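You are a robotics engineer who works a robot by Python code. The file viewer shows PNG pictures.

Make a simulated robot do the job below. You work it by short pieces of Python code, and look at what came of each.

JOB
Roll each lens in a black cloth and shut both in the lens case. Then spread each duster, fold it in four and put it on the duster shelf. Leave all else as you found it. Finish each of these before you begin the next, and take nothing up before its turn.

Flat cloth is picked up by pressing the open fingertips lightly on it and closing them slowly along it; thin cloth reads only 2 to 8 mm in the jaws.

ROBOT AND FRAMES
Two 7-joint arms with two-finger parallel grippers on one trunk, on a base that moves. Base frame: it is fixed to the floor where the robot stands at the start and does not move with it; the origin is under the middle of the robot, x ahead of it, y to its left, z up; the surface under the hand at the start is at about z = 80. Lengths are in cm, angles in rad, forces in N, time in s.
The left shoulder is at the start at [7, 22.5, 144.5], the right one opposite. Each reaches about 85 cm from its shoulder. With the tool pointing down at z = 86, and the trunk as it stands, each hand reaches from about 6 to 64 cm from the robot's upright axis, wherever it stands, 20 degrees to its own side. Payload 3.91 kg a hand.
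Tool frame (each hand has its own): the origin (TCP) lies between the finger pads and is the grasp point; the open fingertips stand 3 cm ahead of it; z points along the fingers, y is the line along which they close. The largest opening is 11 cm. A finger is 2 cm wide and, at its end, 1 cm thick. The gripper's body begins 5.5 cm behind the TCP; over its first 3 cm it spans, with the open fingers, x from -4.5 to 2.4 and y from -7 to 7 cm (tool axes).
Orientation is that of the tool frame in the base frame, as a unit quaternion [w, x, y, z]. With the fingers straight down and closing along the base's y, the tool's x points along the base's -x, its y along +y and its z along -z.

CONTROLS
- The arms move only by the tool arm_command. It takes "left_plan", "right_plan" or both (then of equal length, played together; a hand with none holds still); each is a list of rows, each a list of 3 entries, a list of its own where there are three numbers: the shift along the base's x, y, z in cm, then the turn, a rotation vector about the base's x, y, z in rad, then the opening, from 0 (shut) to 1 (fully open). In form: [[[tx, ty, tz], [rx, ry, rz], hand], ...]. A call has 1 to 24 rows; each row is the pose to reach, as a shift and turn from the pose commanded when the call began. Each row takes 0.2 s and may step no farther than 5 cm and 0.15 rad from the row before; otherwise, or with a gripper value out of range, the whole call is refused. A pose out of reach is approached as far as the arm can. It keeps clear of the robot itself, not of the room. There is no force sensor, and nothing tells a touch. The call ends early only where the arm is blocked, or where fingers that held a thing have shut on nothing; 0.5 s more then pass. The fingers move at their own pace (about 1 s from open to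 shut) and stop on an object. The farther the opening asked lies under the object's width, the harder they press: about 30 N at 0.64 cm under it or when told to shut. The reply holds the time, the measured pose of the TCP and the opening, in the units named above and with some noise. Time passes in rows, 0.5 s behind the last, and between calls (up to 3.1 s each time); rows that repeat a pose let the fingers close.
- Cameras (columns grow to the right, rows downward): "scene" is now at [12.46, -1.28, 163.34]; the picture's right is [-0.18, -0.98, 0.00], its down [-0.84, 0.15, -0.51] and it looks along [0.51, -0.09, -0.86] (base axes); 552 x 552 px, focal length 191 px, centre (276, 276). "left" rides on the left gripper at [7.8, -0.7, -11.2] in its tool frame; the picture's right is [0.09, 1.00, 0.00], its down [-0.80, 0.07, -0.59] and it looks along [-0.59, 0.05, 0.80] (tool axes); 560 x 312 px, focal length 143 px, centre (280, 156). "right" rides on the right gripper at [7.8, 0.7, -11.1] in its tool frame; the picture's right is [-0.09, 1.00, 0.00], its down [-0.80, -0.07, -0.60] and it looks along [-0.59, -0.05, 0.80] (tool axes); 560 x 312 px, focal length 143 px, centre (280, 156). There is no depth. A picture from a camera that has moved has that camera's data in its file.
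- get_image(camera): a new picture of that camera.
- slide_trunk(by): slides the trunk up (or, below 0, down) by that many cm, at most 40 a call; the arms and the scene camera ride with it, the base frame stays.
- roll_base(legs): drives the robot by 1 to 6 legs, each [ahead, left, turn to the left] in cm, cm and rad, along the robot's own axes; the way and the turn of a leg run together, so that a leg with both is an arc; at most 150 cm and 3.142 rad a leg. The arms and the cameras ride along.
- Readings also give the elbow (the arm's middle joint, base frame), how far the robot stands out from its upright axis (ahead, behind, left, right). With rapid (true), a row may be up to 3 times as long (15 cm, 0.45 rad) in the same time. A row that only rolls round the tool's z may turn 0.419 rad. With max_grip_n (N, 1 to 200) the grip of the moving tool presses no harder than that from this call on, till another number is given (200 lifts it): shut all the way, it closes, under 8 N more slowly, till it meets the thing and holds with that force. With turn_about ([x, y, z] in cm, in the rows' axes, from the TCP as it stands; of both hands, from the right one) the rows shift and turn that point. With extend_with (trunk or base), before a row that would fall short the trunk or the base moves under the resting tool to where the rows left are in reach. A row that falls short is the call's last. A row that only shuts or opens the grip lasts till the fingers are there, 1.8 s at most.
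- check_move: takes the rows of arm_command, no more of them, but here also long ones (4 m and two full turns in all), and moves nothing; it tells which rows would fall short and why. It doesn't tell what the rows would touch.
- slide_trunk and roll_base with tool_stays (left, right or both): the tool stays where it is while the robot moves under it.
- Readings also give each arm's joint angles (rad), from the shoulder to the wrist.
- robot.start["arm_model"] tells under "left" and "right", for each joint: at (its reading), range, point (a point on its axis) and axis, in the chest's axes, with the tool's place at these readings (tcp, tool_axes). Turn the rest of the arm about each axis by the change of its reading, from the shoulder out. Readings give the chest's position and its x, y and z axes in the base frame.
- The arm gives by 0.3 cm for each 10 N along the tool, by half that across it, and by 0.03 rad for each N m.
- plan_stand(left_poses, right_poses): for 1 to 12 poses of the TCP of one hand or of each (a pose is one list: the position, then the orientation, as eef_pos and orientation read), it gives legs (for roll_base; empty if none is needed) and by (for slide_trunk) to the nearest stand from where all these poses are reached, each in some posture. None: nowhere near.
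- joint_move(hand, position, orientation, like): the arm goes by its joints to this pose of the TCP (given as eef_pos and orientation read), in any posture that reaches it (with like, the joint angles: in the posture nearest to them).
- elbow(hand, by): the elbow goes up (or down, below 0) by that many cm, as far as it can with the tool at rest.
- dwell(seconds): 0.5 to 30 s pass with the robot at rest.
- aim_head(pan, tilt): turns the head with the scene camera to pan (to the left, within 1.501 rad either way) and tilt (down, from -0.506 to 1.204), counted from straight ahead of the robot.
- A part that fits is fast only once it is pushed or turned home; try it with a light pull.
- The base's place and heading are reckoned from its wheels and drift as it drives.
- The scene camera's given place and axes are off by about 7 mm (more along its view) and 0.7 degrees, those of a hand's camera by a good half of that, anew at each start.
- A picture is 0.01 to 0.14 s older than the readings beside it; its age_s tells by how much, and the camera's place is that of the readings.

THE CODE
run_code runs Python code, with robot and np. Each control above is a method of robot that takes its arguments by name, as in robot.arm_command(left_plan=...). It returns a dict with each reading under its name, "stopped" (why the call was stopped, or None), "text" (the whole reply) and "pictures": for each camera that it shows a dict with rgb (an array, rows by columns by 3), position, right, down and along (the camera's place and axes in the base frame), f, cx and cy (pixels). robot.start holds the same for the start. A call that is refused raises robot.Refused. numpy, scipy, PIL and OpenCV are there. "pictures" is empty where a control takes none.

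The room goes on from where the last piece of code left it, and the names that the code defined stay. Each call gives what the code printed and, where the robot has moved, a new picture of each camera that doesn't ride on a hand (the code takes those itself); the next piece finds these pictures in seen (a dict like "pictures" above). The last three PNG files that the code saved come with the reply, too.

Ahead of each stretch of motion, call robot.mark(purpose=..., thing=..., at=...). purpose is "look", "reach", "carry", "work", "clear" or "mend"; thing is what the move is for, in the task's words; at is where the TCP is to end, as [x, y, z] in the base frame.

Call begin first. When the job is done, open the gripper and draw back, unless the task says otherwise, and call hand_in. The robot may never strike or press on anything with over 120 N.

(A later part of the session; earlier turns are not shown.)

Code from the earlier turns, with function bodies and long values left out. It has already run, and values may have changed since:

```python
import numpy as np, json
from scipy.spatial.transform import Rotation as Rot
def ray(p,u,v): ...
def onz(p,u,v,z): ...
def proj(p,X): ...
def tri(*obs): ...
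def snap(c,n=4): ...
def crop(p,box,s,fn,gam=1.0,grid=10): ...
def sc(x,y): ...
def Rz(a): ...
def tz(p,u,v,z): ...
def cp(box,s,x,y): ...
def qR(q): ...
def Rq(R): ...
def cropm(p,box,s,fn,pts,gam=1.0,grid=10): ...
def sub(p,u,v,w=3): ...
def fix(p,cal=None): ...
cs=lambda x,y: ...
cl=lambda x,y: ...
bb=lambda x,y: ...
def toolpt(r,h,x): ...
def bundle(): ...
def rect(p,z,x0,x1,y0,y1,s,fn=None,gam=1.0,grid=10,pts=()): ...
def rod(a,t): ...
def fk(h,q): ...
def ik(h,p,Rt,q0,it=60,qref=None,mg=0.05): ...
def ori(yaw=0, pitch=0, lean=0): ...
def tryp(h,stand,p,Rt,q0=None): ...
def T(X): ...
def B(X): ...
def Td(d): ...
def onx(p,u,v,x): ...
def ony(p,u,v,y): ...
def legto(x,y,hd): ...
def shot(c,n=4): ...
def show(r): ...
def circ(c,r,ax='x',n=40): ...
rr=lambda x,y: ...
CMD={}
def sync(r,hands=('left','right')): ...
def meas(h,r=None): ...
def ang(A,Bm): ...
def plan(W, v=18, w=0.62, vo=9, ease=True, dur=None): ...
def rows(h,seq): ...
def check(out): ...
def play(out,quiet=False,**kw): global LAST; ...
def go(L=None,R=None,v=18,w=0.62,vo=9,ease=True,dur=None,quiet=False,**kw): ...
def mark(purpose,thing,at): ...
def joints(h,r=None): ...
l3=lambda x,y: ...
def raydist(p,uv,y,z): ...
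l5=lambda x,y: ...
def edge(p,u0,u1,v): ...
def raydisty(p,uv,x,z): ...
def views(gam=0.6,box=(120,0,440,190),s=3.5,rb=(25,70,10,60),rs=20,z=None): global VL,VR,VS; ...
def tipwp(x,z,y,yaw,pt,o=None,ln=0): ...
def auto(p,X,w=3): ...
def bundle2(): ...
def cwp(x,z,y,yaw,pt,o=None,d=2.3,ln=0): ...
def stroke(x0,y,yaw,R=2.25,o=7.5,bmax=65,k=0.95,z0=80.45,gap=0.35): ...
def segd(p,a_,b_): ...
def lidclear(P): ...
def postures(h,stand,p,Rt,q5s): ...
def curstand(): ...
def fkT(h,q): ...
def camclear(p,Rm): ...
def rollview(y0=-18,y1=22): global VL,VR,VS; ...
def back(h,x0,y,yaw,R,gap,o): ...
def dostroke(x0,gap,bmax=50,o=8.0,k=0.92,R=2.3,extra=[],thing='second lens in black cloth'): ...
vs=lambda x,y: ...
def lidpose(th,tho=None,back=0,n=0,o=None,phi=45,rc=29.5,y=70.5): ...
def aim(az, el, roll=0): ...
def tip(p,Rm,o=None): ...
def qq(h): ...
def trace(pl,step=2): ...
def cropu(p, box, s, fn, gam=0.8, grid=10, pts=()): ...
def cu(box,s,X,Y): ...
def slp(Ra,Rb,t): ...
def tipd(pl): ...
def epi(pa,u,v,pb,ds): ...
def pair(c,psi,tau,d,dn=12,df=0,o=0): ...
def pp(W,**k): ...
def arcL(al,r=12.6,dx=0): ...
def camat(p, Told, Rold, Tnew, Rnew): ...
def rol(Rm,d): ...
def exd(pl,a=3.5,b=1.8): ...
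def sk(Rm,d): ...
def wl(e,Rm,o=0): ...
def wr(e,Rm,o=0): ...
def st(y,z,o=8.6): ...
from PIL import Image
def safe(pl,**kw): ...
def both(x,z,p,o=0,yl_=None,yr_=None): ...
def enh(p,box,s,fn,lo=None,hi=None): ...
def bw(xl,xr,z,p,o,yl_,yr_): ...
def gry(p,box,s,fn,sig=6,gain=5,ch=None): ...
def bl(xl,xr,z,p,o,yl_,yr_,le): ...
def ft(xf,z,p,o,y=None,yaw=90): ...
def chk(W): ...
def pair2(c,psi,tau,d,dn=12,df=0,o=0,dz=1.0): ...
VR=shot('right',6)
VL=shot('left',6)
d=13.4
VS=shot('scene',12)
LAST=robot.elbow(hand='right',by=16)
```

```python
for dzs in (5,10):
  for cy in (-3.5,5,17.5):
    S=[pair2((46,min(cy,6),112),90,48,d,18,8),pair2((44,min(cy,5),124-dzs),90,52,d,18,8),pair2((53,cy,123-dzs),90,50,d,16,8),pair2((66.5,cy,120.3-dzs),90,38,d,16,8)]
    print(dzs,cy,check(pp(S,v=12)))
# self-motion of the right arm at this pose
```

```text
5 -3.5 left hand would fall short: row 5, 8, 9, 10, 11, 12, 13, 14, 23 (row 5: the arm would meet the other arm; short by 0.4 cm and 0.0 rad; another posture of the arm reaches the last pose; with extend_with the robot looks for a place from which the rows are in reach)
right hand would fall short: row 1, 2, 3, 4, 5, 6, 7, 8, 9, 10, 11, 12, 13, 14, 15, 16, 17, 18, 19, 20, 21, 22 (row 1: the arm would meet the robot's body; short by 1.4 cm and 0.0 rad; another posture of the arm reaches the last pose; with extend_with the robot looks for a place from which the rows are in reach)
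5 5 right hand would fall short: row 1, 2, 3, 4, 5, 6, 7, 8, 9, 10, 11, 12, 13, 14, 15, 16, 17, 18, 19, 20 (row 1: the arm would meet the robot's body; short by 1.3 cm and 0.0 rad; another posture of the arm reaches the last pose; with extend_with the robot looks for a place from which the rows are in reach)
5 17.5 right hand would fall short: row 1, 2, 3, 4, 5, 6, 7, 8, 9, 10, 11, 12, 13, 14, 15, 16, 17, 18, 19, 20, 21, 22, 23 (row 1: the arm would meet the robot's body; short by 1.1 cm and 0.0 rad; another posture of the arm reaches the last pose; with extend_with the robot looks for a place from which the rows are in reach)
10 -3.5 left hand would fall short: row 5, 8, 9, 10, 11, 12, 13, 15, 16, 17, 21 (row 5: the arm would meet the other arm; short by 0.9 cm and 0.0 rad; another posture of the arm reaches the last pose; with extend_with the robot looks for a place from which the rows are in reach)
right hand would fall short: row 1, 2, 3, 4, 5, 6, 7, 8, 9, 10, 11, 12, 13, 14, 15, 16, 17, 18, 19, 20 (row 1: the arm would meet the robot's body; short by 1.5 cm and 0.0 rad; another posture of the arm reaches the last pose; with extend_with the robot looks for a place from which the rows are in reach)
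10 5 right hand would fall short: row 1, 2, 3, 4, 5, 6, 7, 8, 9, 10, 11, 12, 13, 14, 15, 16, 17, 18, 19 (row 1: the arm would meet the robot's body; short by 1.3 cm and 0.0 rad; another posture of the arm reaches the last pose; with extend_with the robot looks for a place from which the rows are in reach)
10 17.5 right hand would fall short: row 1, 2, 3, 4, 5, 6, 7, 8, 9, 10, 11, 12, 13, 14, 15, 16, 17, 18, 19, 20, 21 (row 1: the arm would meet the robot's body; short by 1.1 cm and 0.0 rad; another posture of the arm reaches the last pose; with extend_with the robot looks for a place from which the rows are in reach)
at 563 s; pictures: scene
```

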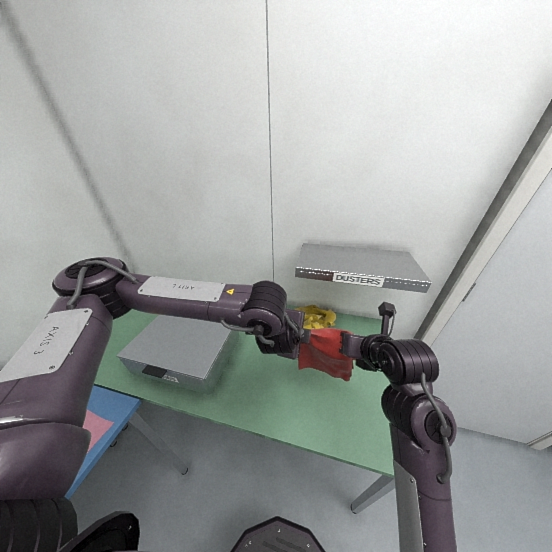

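```python
def selfmotion(h,q0,sg,n=40,st=0.06):
    p0,R0,_,_=fk(h,q0);q=np.array(q0,float);out=[q.copy()];prev=None
    for k in range(n):
        x,R,P,A=fk(h,q);J=np.vstack([np.cross(A,x-P).T/20,A.T]);v=np.linalg.svd(J)[2][-1]
        if prev is None: v=v*np.sign(v[1])*sg
        elif v@prev<0: v=-v
        prev=v;q=q+st*v
        for _ in range(4):
            x,R,P,A=fk(h,q);J=np.vstack([np.cross(A,x-P).T/20,A.T]);q=q+np.linalg.pinv(J)@np.r_[(p0-x)/20,Rot.from_matrix(R0@R.T).as_rotvec()]
        out.append(q.copy())
    return out
q0=np.array(LAST['right_joint angles'])
SM=selfmotion('right',q0,1,48)
def dev(h,qa,qb): 
    p0=fk(h,qa)[0];return max(np.linalg.norm(fk(h,qa+(qb-qa)*t)[0]-p0) for t in np.linspace(0,1,11))
for i in range(0,49,4): print(i,np.round(SM[i],2),np.round(fkT('right',SM[i])[2][3],1),round(dev('right',q0,SM[i]),2))
```

```text
0 [ 0.04 -0.17 -0.22  2.25 -0.16 -1.52 -2.94] [  3.    0.3 100.5] 0.0
4 [ 0.05 -0.14 -0.28  2.25  0.03 -1.52 -3.06] [  3.2  -0.7 100.4] 0.04
8 [ 0.07 -0.1  -0.33  2.25  0.23 -1.52 -3.19] [  3.7  -1.7 100.3] 0.15
12 [ 0.09 -0.07 -0.39  2.24  0.42 -1.53 -3.31] [  4.4  -2.6 100.3] 0.33
16 [ 0.13 -0.04 -0.44  2.24  0.61 -1.53 -3.44] [  5.3  -3.4 100.4] 0.58
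20 [ 0.17 -0.01 -0.49  2.22  0.8  -1.54 -3.56] [  6.5  -4.2 100.6] 0.86
24 [ 0.22  0.02 -0.54  2.21  1.   -1.56 -3.68] [  7.8  -5.1 101. ] 1.18
28 [ 0.27  0.06 -0.59  2.19  1.19 -1.58 -3.8 ] [  9.4  -6.  101.5] 1.5
32 [ 0.34  0.1  -0.65  2.17  1.37 -1.61 -3.9 ] [ 11.2  -7.3 102.2] 1.8
36 [ 0.42  0.16 -0.72  2.14  1.56 -1.66 -3.98] [ 13.2  -9.  103.3] 2.07
40 [ 0.51  0.24 -0.81  2.12  1.72 -1.72 -4.02] [ 15.4 -11.2 104.9] 2.36
44 [ 0.62  0.32 -0.92  2.1   1.87 -1.8  -4.03] [ 17.5 -13.5 107.1] 2.82
48 [ 0.74  0.4  -1.05  2.08  1.99 -1.87 -4.01] [ 19.4 -15.5 109.6] 3.6
at 563 s; pictures: none, as the robot has not moved
```

```python
import itertools
res=[]
for psi,tau,dn,cx,cy in itertools.product((60,75,90),(55,70,85),(8,25),(54,),(17.5,)):
    S=[pair2((cx,cy,110),psi,tau,d,dn,8),pair2((56,17.5,117),(psi+90)/2,max(tau,60),d,dn,8),pair2((60,17.5,118),90,55,d,16,8),pair2((66.5,17.5,115.3),90,40,d,16,8)]
    c=check(pp(S,v=12));print(psi,tau,dn,c[:170].replace('\n',' | '))
```

```text
60 55 8 every row is in reach
60 55 25 every row is in reach
60 70 8 every row is in reach
60 70 25 every row is in reach
60 85 8 every row is in reach
60 85 25 every row is in reach
75 55 8 every row is in reach
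75 55 25 right hand would fall short: row 9 (row 9: the arm would meet the robot's body; short by 0.8 cm and 0.017 rad; another posture of the arm reaches the last pose; with exte
75 70 8 every row is in reach
75 70 25 every row is in reach
75 85 8 every row is in reach
75 85 25 every row is in reach
90 55 8 every row is in reach
90 55 25 right hand would fall short: row 1, 2, 3, 4, 5, 6, 7, 8, 9, 10, 11, 12, 13, 14 (row 1: the arm would meet the robot's body; short by 1.0 cm and 0.017 rad; another posture
90 70 8 every row is in reach
90 70 25 right hand would fall short: row 1, 2, 3, 4, 5, 6, 7, 8, 9, 10, 11, 12, 13, 14, 15 (row 1: the arm would meet the robot's body; short by 0.9 cm and 0.035 rad; another pos
90 85 8 every row is in reach
90 85 25 right hand would fall short: row 1, 2, 3, 4, 5, 6, 7, 8, 9, 10, 11, 12, 13, 14, 15, 16, 17, 18, 19 (row 1: the arm would meet the robot's body; short by 0.5 cm and 0.035
at 563 s; pictures: scene
```

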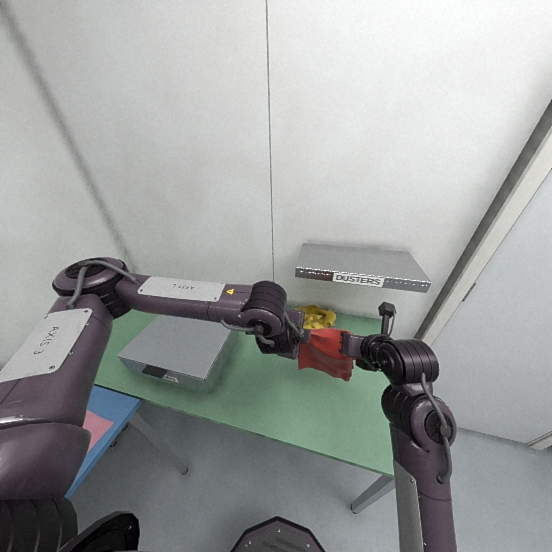

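```python
S=[pair2((53,17.3,111),86,66,d,8,8),pair2((56,17.5,116.5),90,64,d,9,8),pair2((58,17.5,119.3),90,57,d,11,8)]
S2=[pair2((62,17.5,118),90,50,d,14,8),pair2((66.5,17.5,115.3),90,38,d,16,8)]
print(check(pp(S+S2,v=12)))
if safe(pp(S,v=10,w=0.45)):
    LAST=robot.slide_trunk(by=5);print(LAST['stopped'])
    sync(LAST);CMD['left'][2]=0;CMD['right'][2]=0
    for h in CMD: print(h,CMD[h][0]+3*CMD[h][1][:,2],meas(h)[2])
VR=shot('right',4); VL=shot('left',4); VS=shot('scene',4)
Image.fromarray(VR['rgb'].astype(np.uint8)).resize((1120,624),Image.LANCZOS).save('a.png')
Image.fromarray(VL['rgb'].astype(np.uint8)).resize((1120,624),Image.LANCZOS).save('b.png')
crop(VS,(250,220,450,380),5.5,'c.png',0.7,20)
```

```text
every row is in reach
left [ 55.65  24.53 120.92] err [ 0.14 -0.09  0.  ] aerr 0.005 w 0.26 q [ 1.83  0.65 -1.64  1.84 -1.03 -0.62  0.99] elb [ 24.22  56.14 136.2 ]
right [ 54.86  10.31 121.38] err [ 0.16  0.08 -0.07] aerr 0.005 w 0.29 q [ 0.54 -0.06 -0.24  1.94 -0.33 -1.46 -2.63] elb [ 16.7   -3.09 105.2 ]
t 565.8 chest 129.89 rows 12
None
left [ 58.21  24.16 124.27] 0.26
right [ 57.36  10.93 124.69] 0.29
at 568 s; pictures: scene, a.png, b.png, c.png
```

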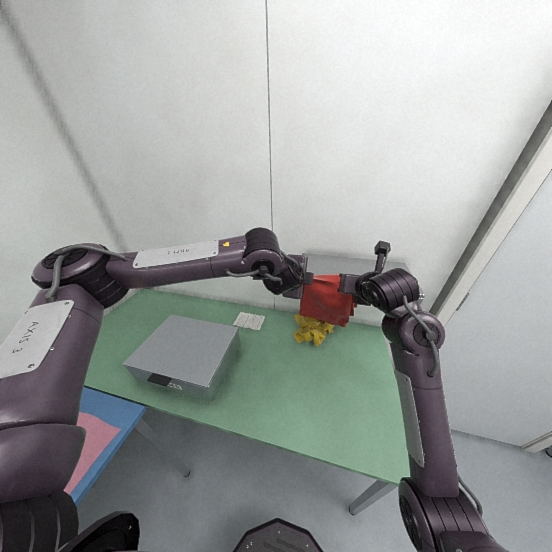

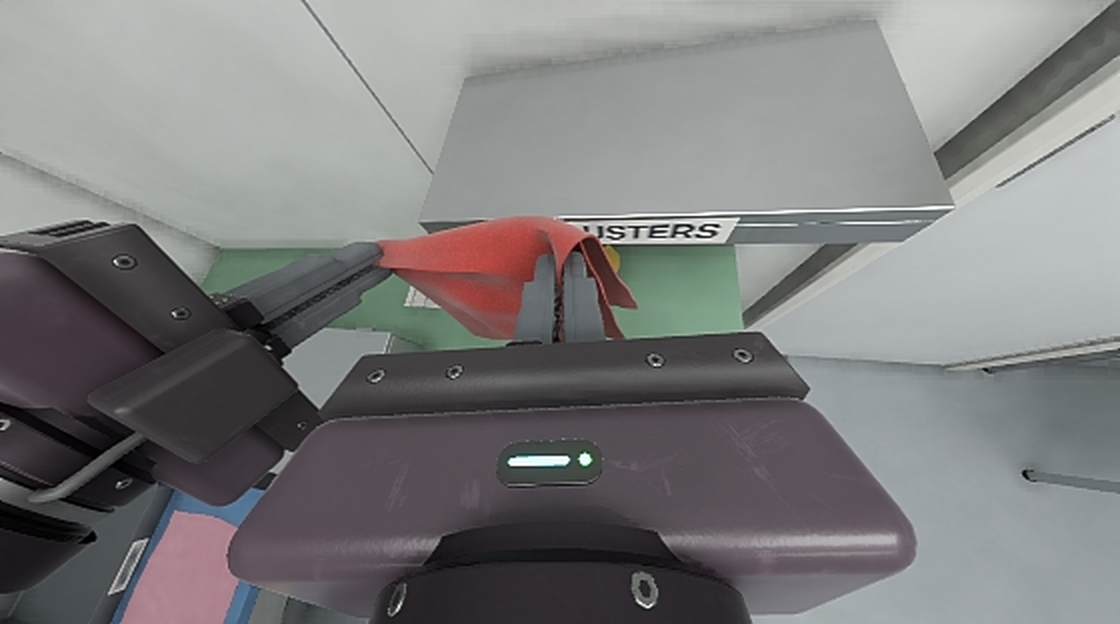

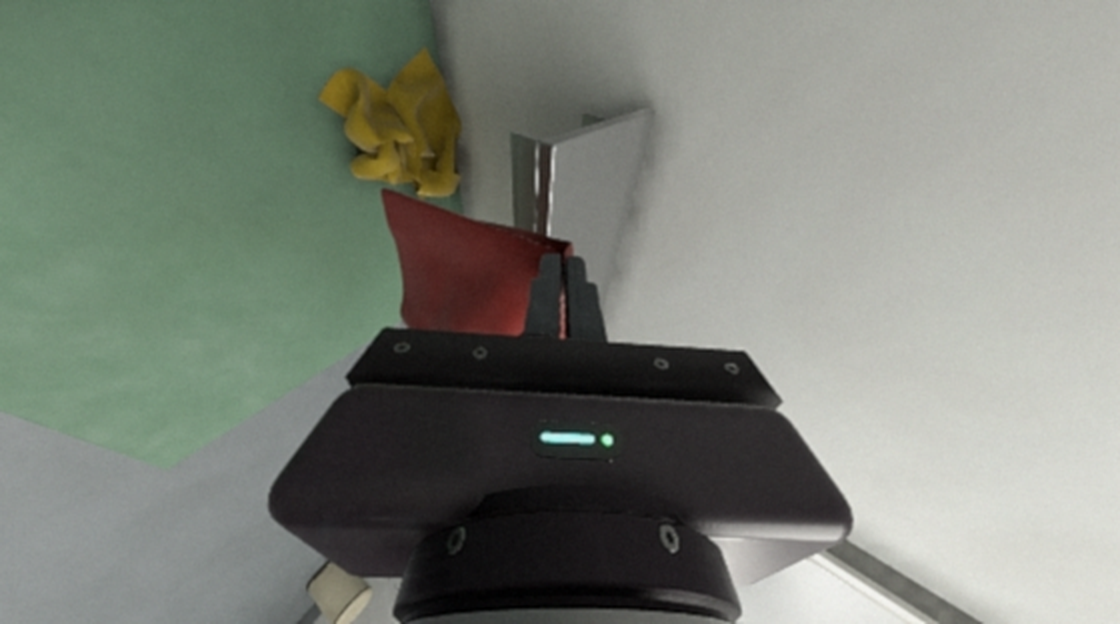

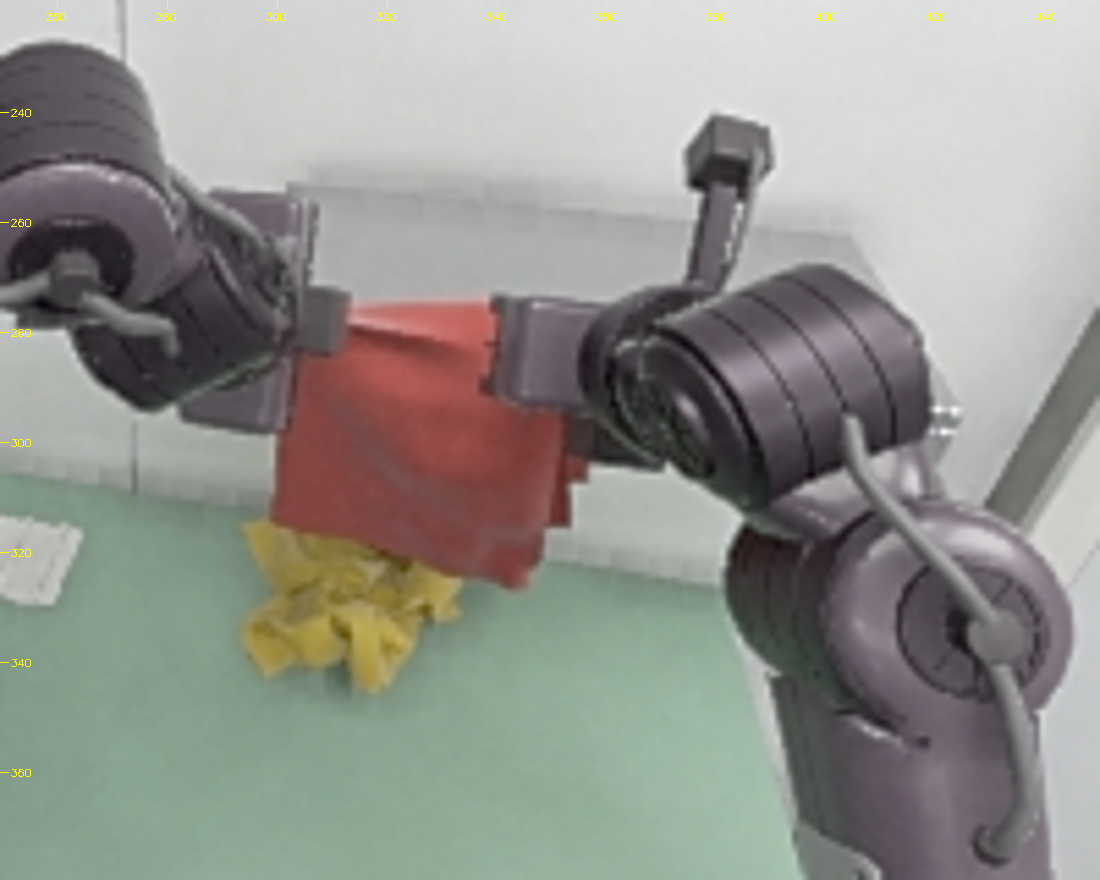

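```python
crop(VL,(245,40,340,100),11,'a.png',1.0,10)
crop(VR,(200,25,290,125),10,'b.png',1.0,10)
for nm,obs in [('front left',[(VR,210,110.5),(VL,276.5,73)]),('back left',[(VR,233,38.5),(VL,326,55)])]:
    X,e=tri(*obs);print(nm,np.round(T(X),1),e)
print([np.round(tz(VR,u,v,118.4),1) for u,v in [(210,110.5),(233,38.5),(477,103),(438,10)]])
```

```text
front left [ 66.3  28.  117.6] [array([0.1, 0.2]), array([ 0.2, -0.1])]
back left [ 88.5  28.4 117.4] [array([0.5, 0.9]), array([ 0.9, -0.2])]
[array([ 65.7,  27.2, 118.4]), array([ 87. ,  27.6, 118.4]), array([ 66.1, -14.1, 118.4]), array([ 87.2, -14. , 118.4])]
at 568 s; pictures: a.png, b.png
```

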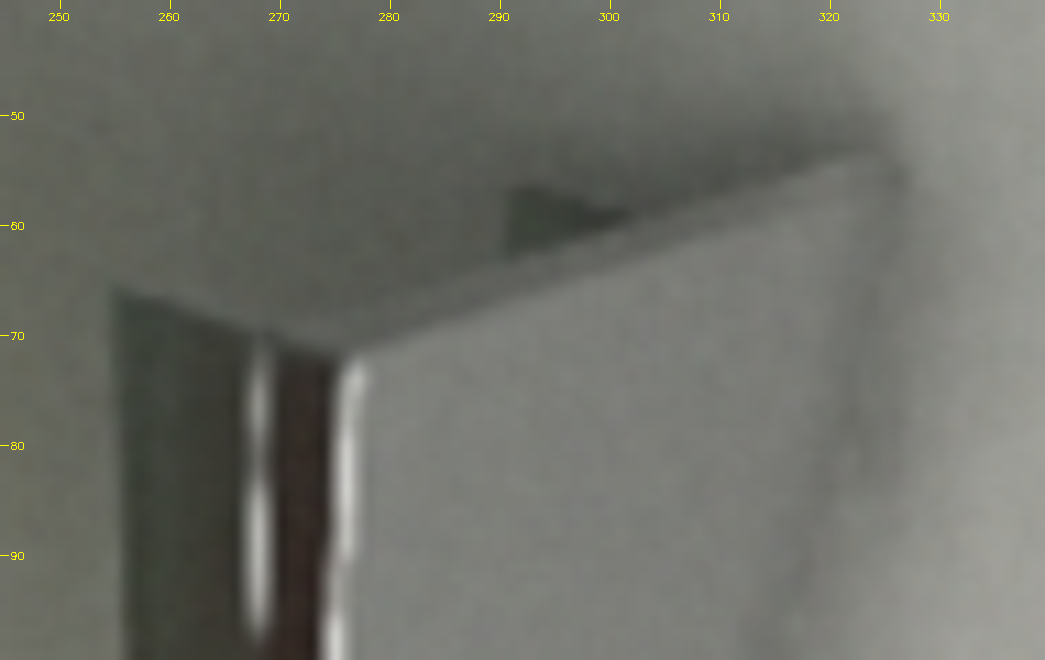

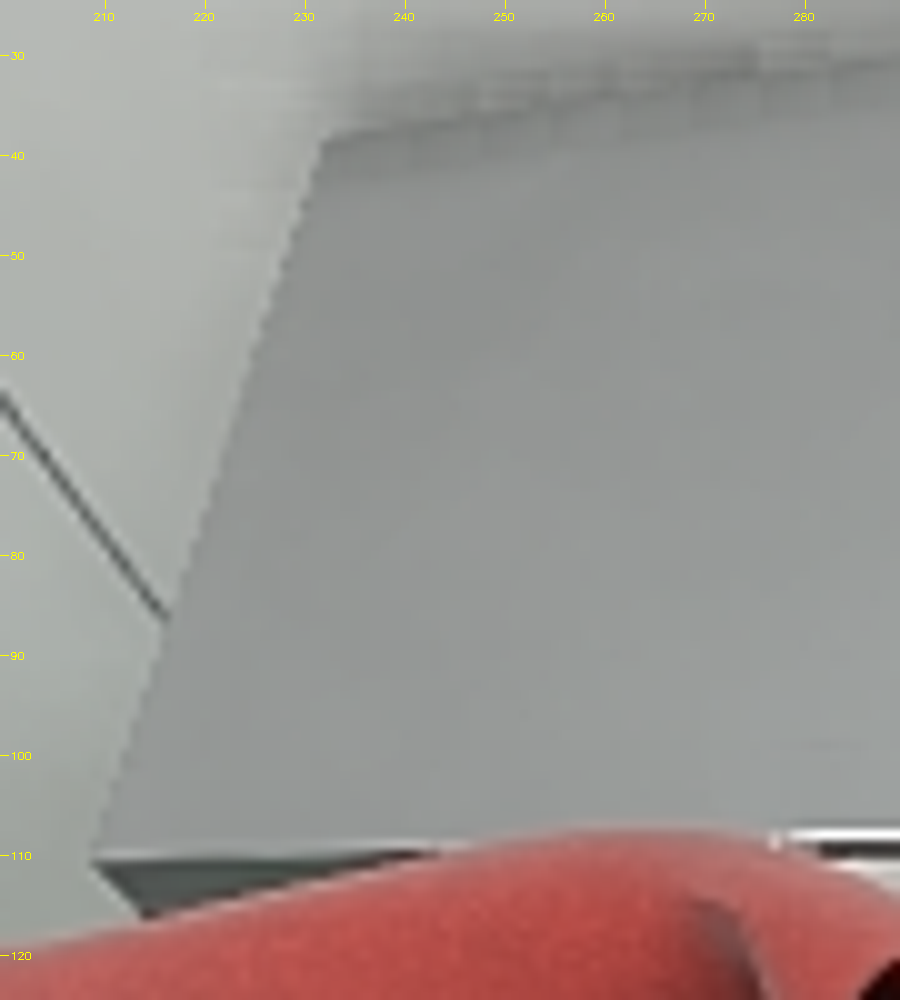

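```python
LAST=robot.roll_base(legs=[[17,0,0]]);print(LAST['stopped'],curstand())
sync(LAST);CMD['left'][2]=0;CMD['right'][2]=0
for h in CMD: print(h,CMD[h][0]+3*CMD[h][1][:,2],meas(h)[2])
VR=shot('right',4); VL=shot('left',4); VS=shot('scene',4)
Image.fromarray(VR['rgb'].astype(np.uint8)).resize((1120,624),Image.LANCZOS).save('a.png')
Image.fromarray(VL['rgb'].astype(np.uint8)).resize((1120,624),Image.LANCZOS).save('b.png')
crop(VS,(250,220,450,380),5.5,'c.png',0.7,20)
```

```text
None (np.float64(10.52755480241922), np.float64(17.28151005792202), np.float64(-0.003510938199672964), np.float64(134.93))
left [ 75.34  24.12 124.29] 0.26
right [ 74.52  10.9  124.78] 0.29
at 571 s; pictures: scene, a.png, b.png, c.png
```

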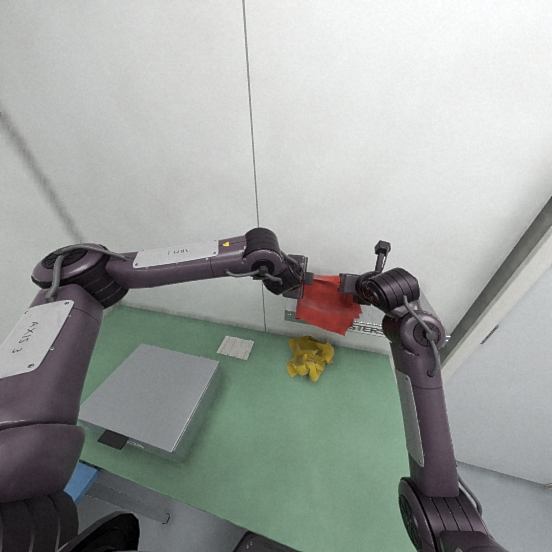

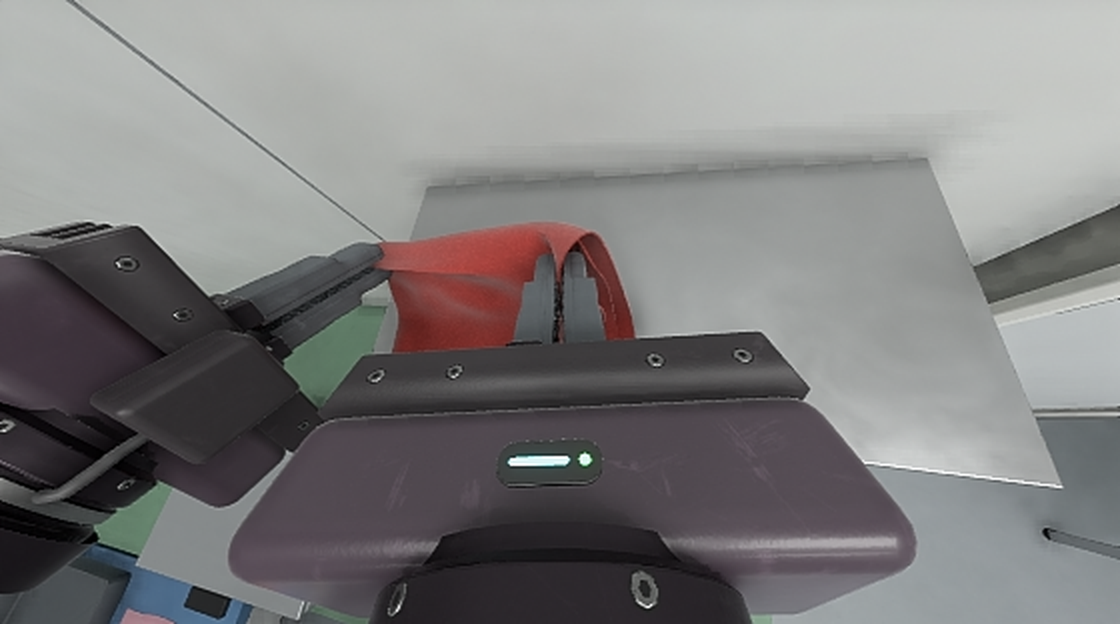

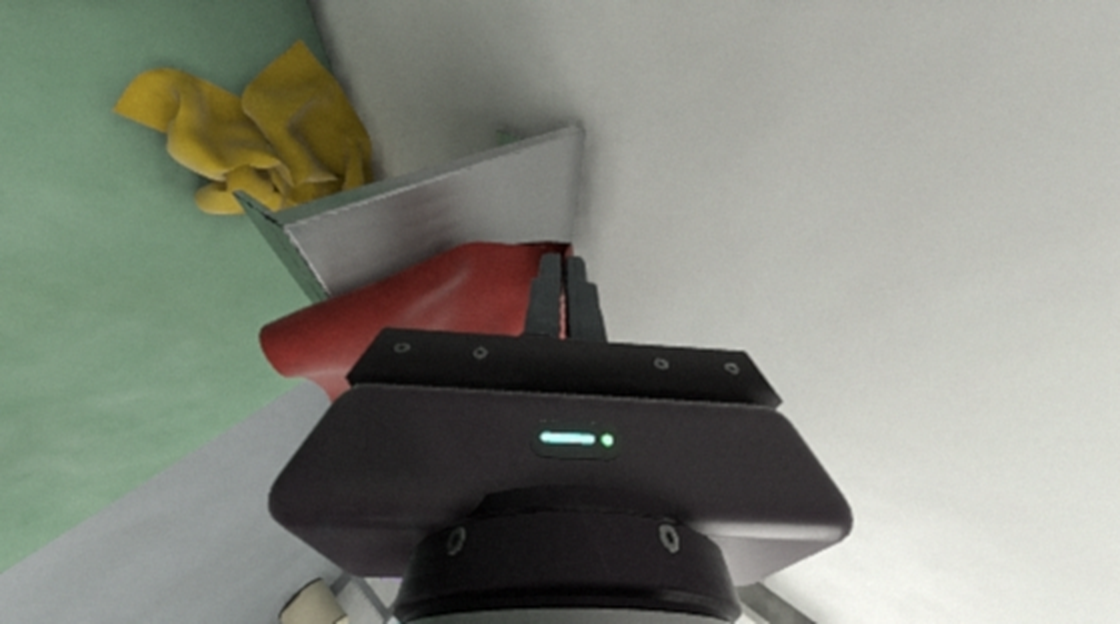

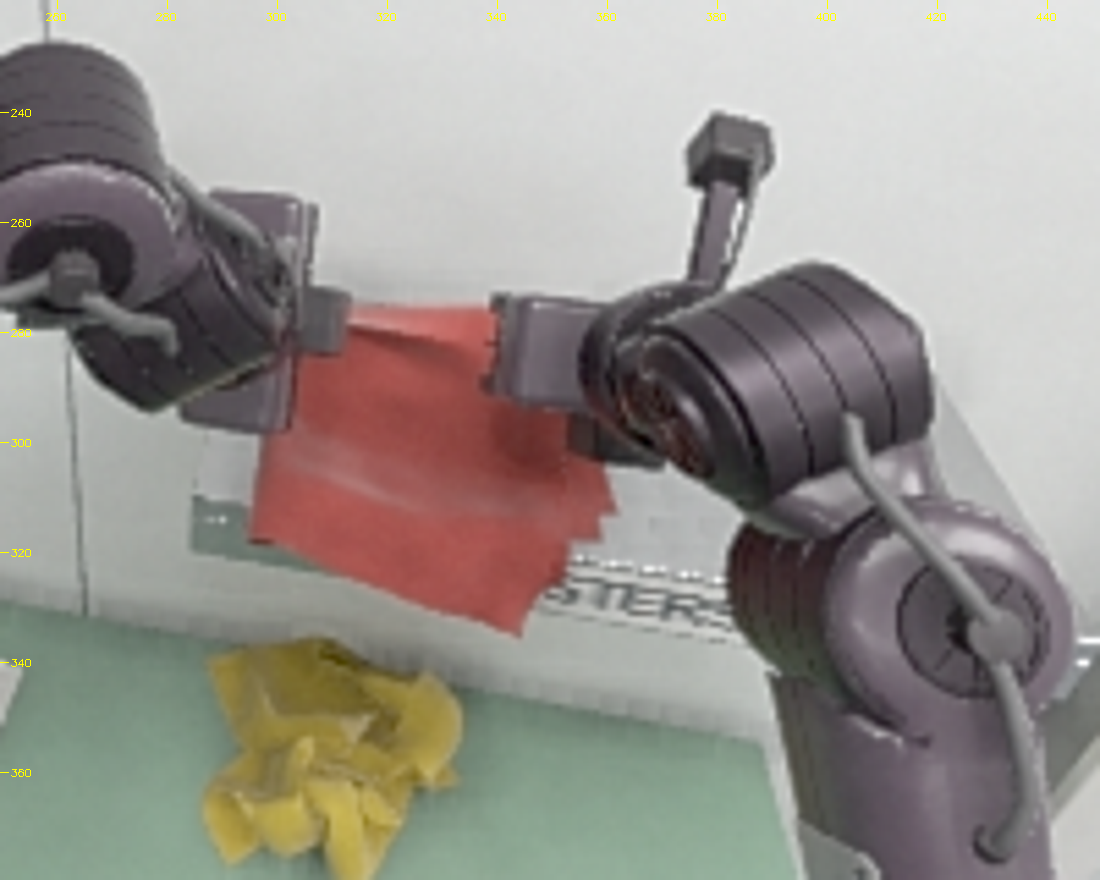

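```python
VR=shot('right',12); VL=shot('left',12); VS=shot('scene',16)
crop(VS,(285,268,370,342),13,'a.png',0.7,10)
crop(VL,(120,105,300,210),6.5,'b.png',0.6,10)
crop(VR,(180,100,330,180),8,'c.png',0.7,10)
for u,v in [(344.5,335),(359,318),(362,313),(295,318)]:
    print((u,v),[np.round(tz(VS,u,v,z),1) for z in (117,118.3,120,122)])
X,e=tri((VL,130,168),(VS,295,318));print(T(X),e)
print([np.round(tz(VR,u,v,118.0),1) for u,v in [(213.5,93),(463,79),(530,243)]])
```

```text
(344.5, 335) [array([ 61.2,  11.1, 117. ]), array([ 60. ,  11.4, 118.3]), array([ 58.5,  11.8, 120. ]), array([ 56.7,  12.2, 122. ])]
(359, 318) [array([ 68.6,   6.8, 117. ]), array([ 67.1,   7.2, 118.3]), array([ 65.3,   7.8, 120. ]), array([ 63.1,   8.4, 122. ])]
(362, 313) [array([ 70.9,   5.7, 117. ]), array([ 69.4,   6.2, 118.3]), array([ 67.5,   6.8, 120. ]), array([ 65.2,   7.4, 122. ])]
(295, 318) [array([ 64.2,  24.9, 117. ]), array([ 62.9,  24.7, 118.3]), array([ 61.3,  24.5, 120. ]), array([ 59.3,  24.3, 122. ])]
[ 63.15  24.73 118.11] [array([-0.3, -0. ]), array([ 0., -0.])]
[array([ 87.7,  28.3, 118. ]), array([ 88. , -14.2, 118. ]), array([ 66.4, -14.3, 118. ])]
at 571 s; pictures: a.png, b.png, c.png
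```

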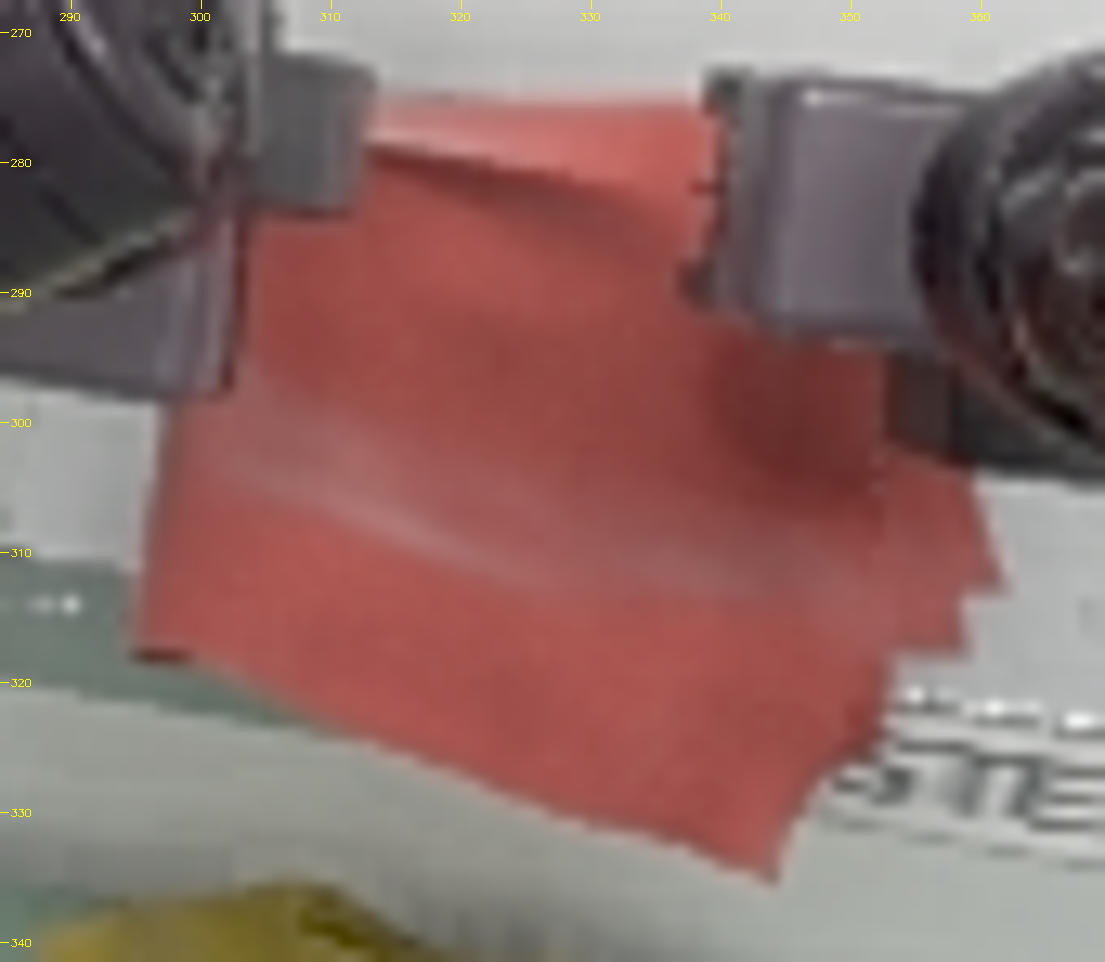

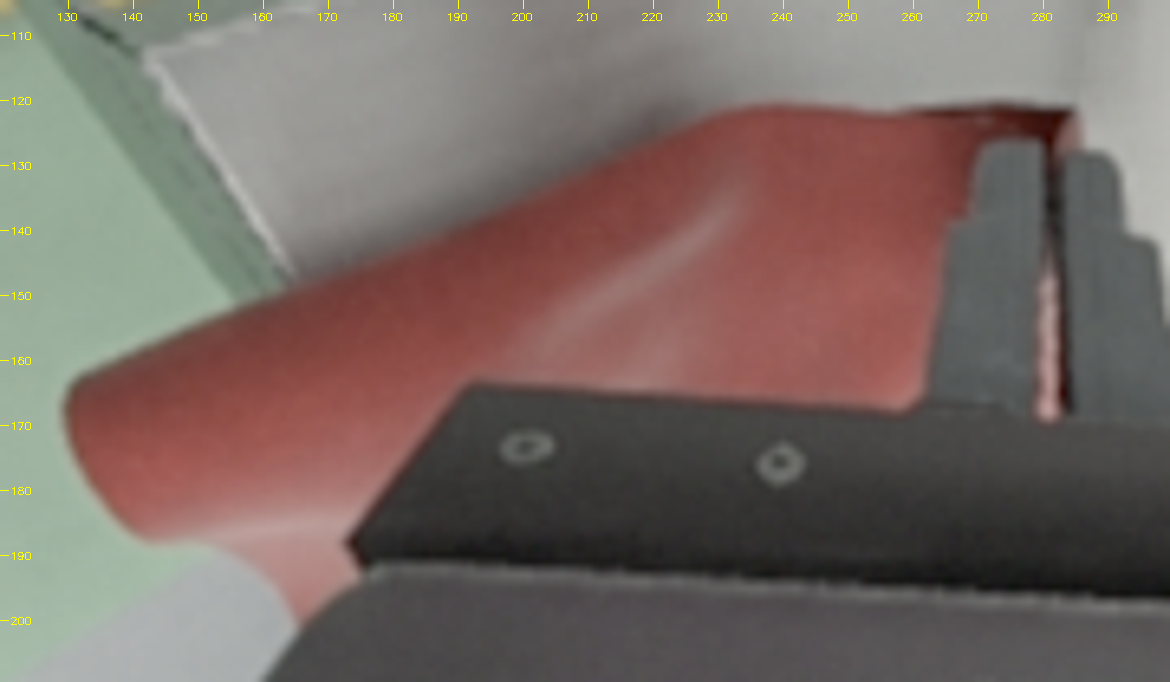

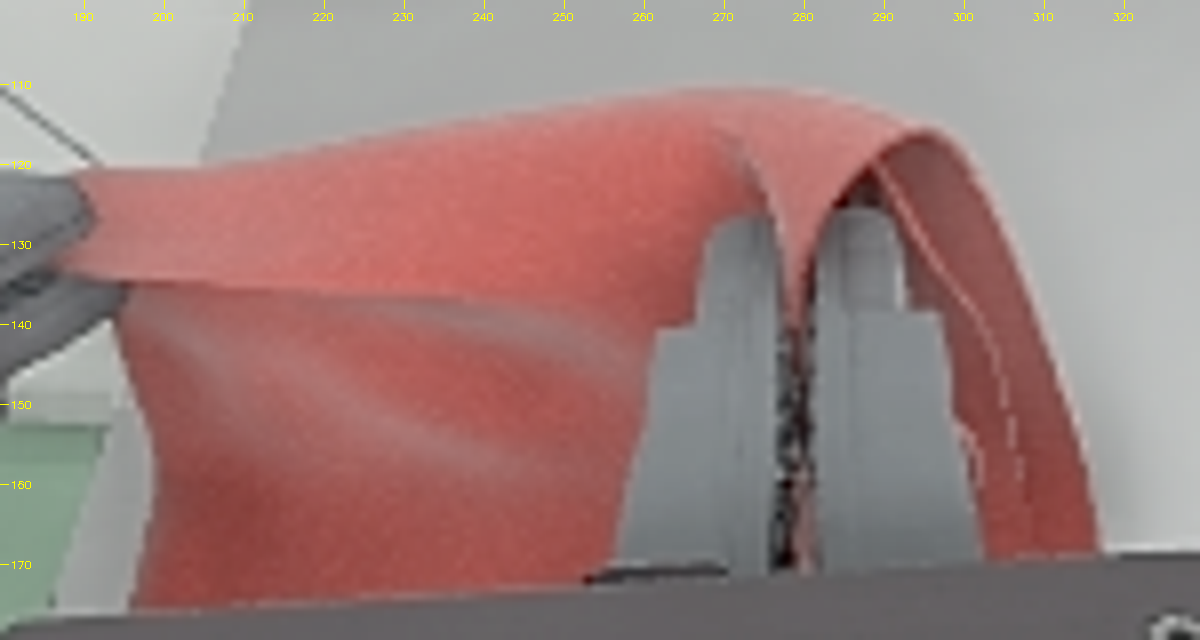

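```python
S=[pair2((80,17.5,129),90,62,d,11,8),pair2((85.6,17.5,136.8),90,68,d,11,8)]
S2=[pair2((80.5,17.5,134.2),90,68,d,11,8),pair2((74.5,17.5,128.5),90,68,d,11,8),pair2((68.3,17.5,120.2),90,68,d,11,8)]
print(check(pp(S+S2,v=12)))
mark('carry','red duster, hang it over the back of the shelf',[82.8,24.6,137.9])
safe(pp(S,v=9,w=0.45))
LAST=robot.dwell(seconds=1.0)
VR=shot('right',3); VL=shot('left',3); VS=shot('scene',3)
crop(VR,(170,80,350,200),6,'a.png',0.7,10)
crop(VL,(150,70,330,200),6,'b.png',0.7,10)
crop(VS,(260,200,400,320),8,'c.png',0.7,10)
```

```text
every row is in reach
left [ 82.78  24.59 137.96] err [-0.06 -0.03  0.05] aerr 0.004 w 0.26 q [ 1.93  0.52 -1.61  1.46 -0.85 -0.53  0.68] elb [ 42.34  52.84 144.3 ]
right [ 81.91  10.32 138.31] err [-0.03  0.1   0.03] aerr 0.006 w 0.29 q [ 0.95 -0.05 -0.21  1.55 -0.35 -1.27 -2.62] elb [ 42.23  -3.57 119.  ]
t 573.6 chest 134.87 rows 11
at 575 s; pictures: scene, a.png, b.png, c.png
```

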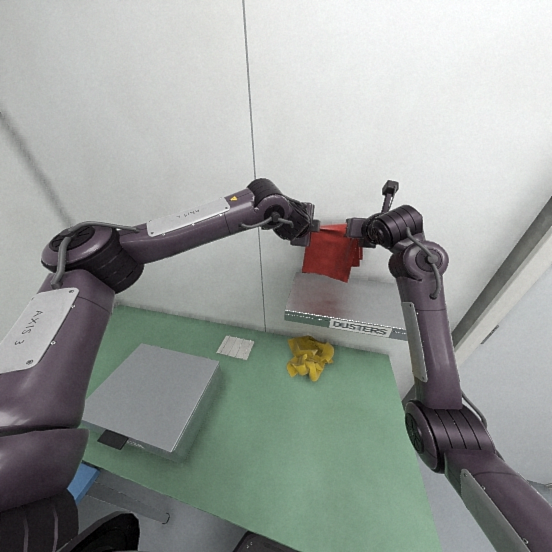

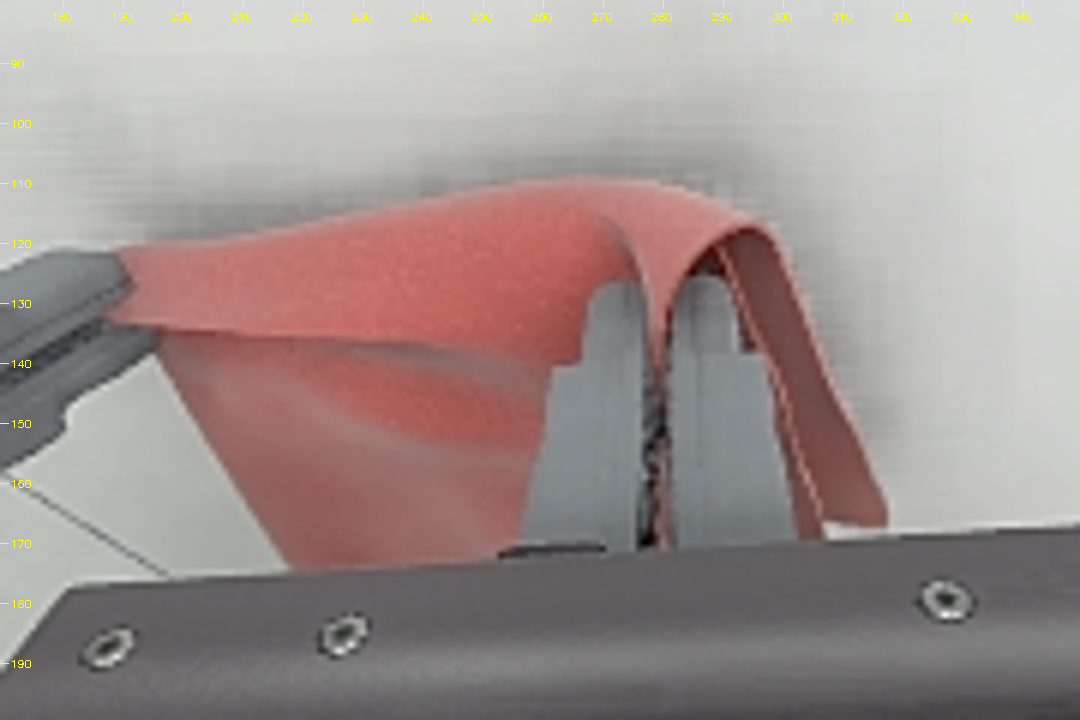

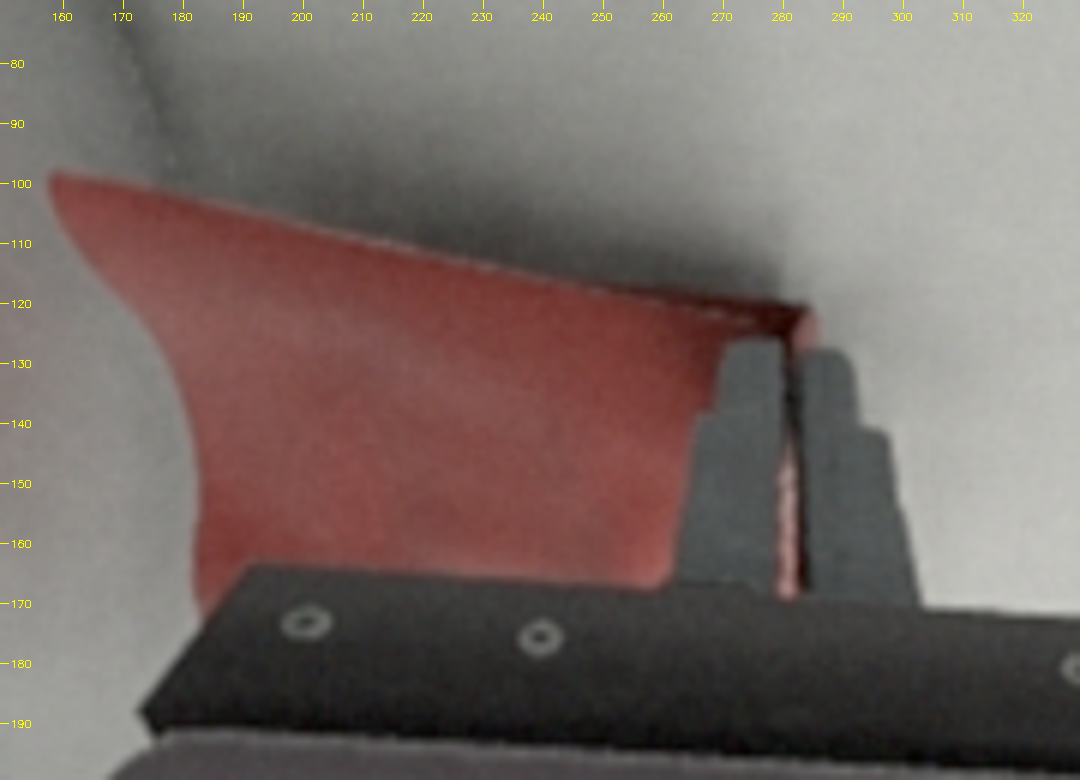

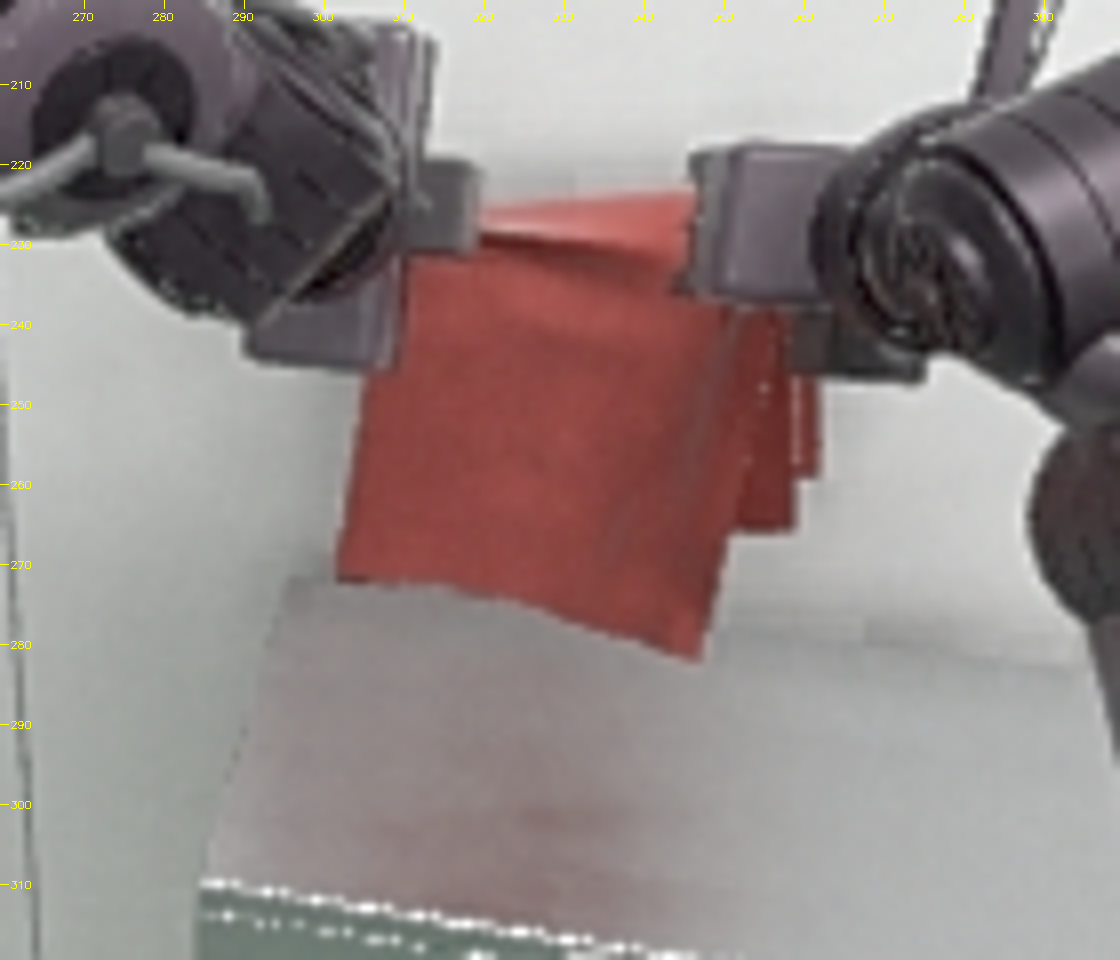

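```python
X,e=tri((VL,158,99),(VS,301.5,272));print(np.round(T(X),1),e)
X,e=tri((VR,317.5,167),(VS,362,259));print(np.round(T(X),1),e)
print([np.round(onx(VS,347,282,x),1) for x in (80,82,84)],[np.round(onx(VS,359,266,x),1) for x in (84,86,87)])
print(onx)
```

```text
[ 82.8  25.8 121.4] [array([-0.6, -0.4]), array([ 0.1, -0.1])]
[ 86.    6.3 127.3] [array([-0.1, -0.1]), array([0.1, 0. ])]
[array([ 80. ,  10.4, 121.3]), array([ 82.,  10., 120.]), array([ 84. ,   9.7, 118.7])] [array([ 84. ,   7.1, 125.6]), array([ 86. ,   6.7, 124.5]), array([ 87. ,   6.5, 124. ])]
<function onx at 0x7fd1373dba60>
at 575 s; pictures: none, as the robot has not moved
```

```python
pts=[(83.0,135.5),(79.6,132.1),(76.1,128.7),(72.7,125.4),(69.8,122.6),(68.2,120.9),(67.8,120.3)]
S=[pair2((x,17.5,z),90,68,d,11,8) for x,z in pts]
pl={'left':[list(s[0]) for s in S],'right':[list(s[1]) for s in S]}
mark('carry','red duster, lay it on the shelf',[65,24.6,121.4])
safe(pl)
VR=shot('right',8); VL=shot('left',8); VS=shot('scene',8)
crop(VR,(150,20,380,180),5,'a.png',0.7,20)
crop(VL,(220,30,400,180),6,'b.png',0.7,10)
rect(VS,118.6,60,92,-4,32,28,'c.png',0.8,5)
```

```text
left [ 64.94  24.52 121.46] err [-0.11 -0.1   0.05] aerr 0.004 w 0.26 q [ 1.74  0.76 -1.76  2.19 -0.87 -1.05  1.  ] elb [ 39.84  58.86 138.4 ]
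right [ 64.14  10.21 121.87] err [-0.   -0.02  0.09] aerr 0.011 w 0.29 q [ 0.42  0.54 -0.66  2.25 -0.01 -1.2  -2.33] elb [ 28.78 -19.84 111.5 ]
t 576.9 chest 134.91 rows 7
at 577 s; pictures: scene, a.png, b.png, c.png
```

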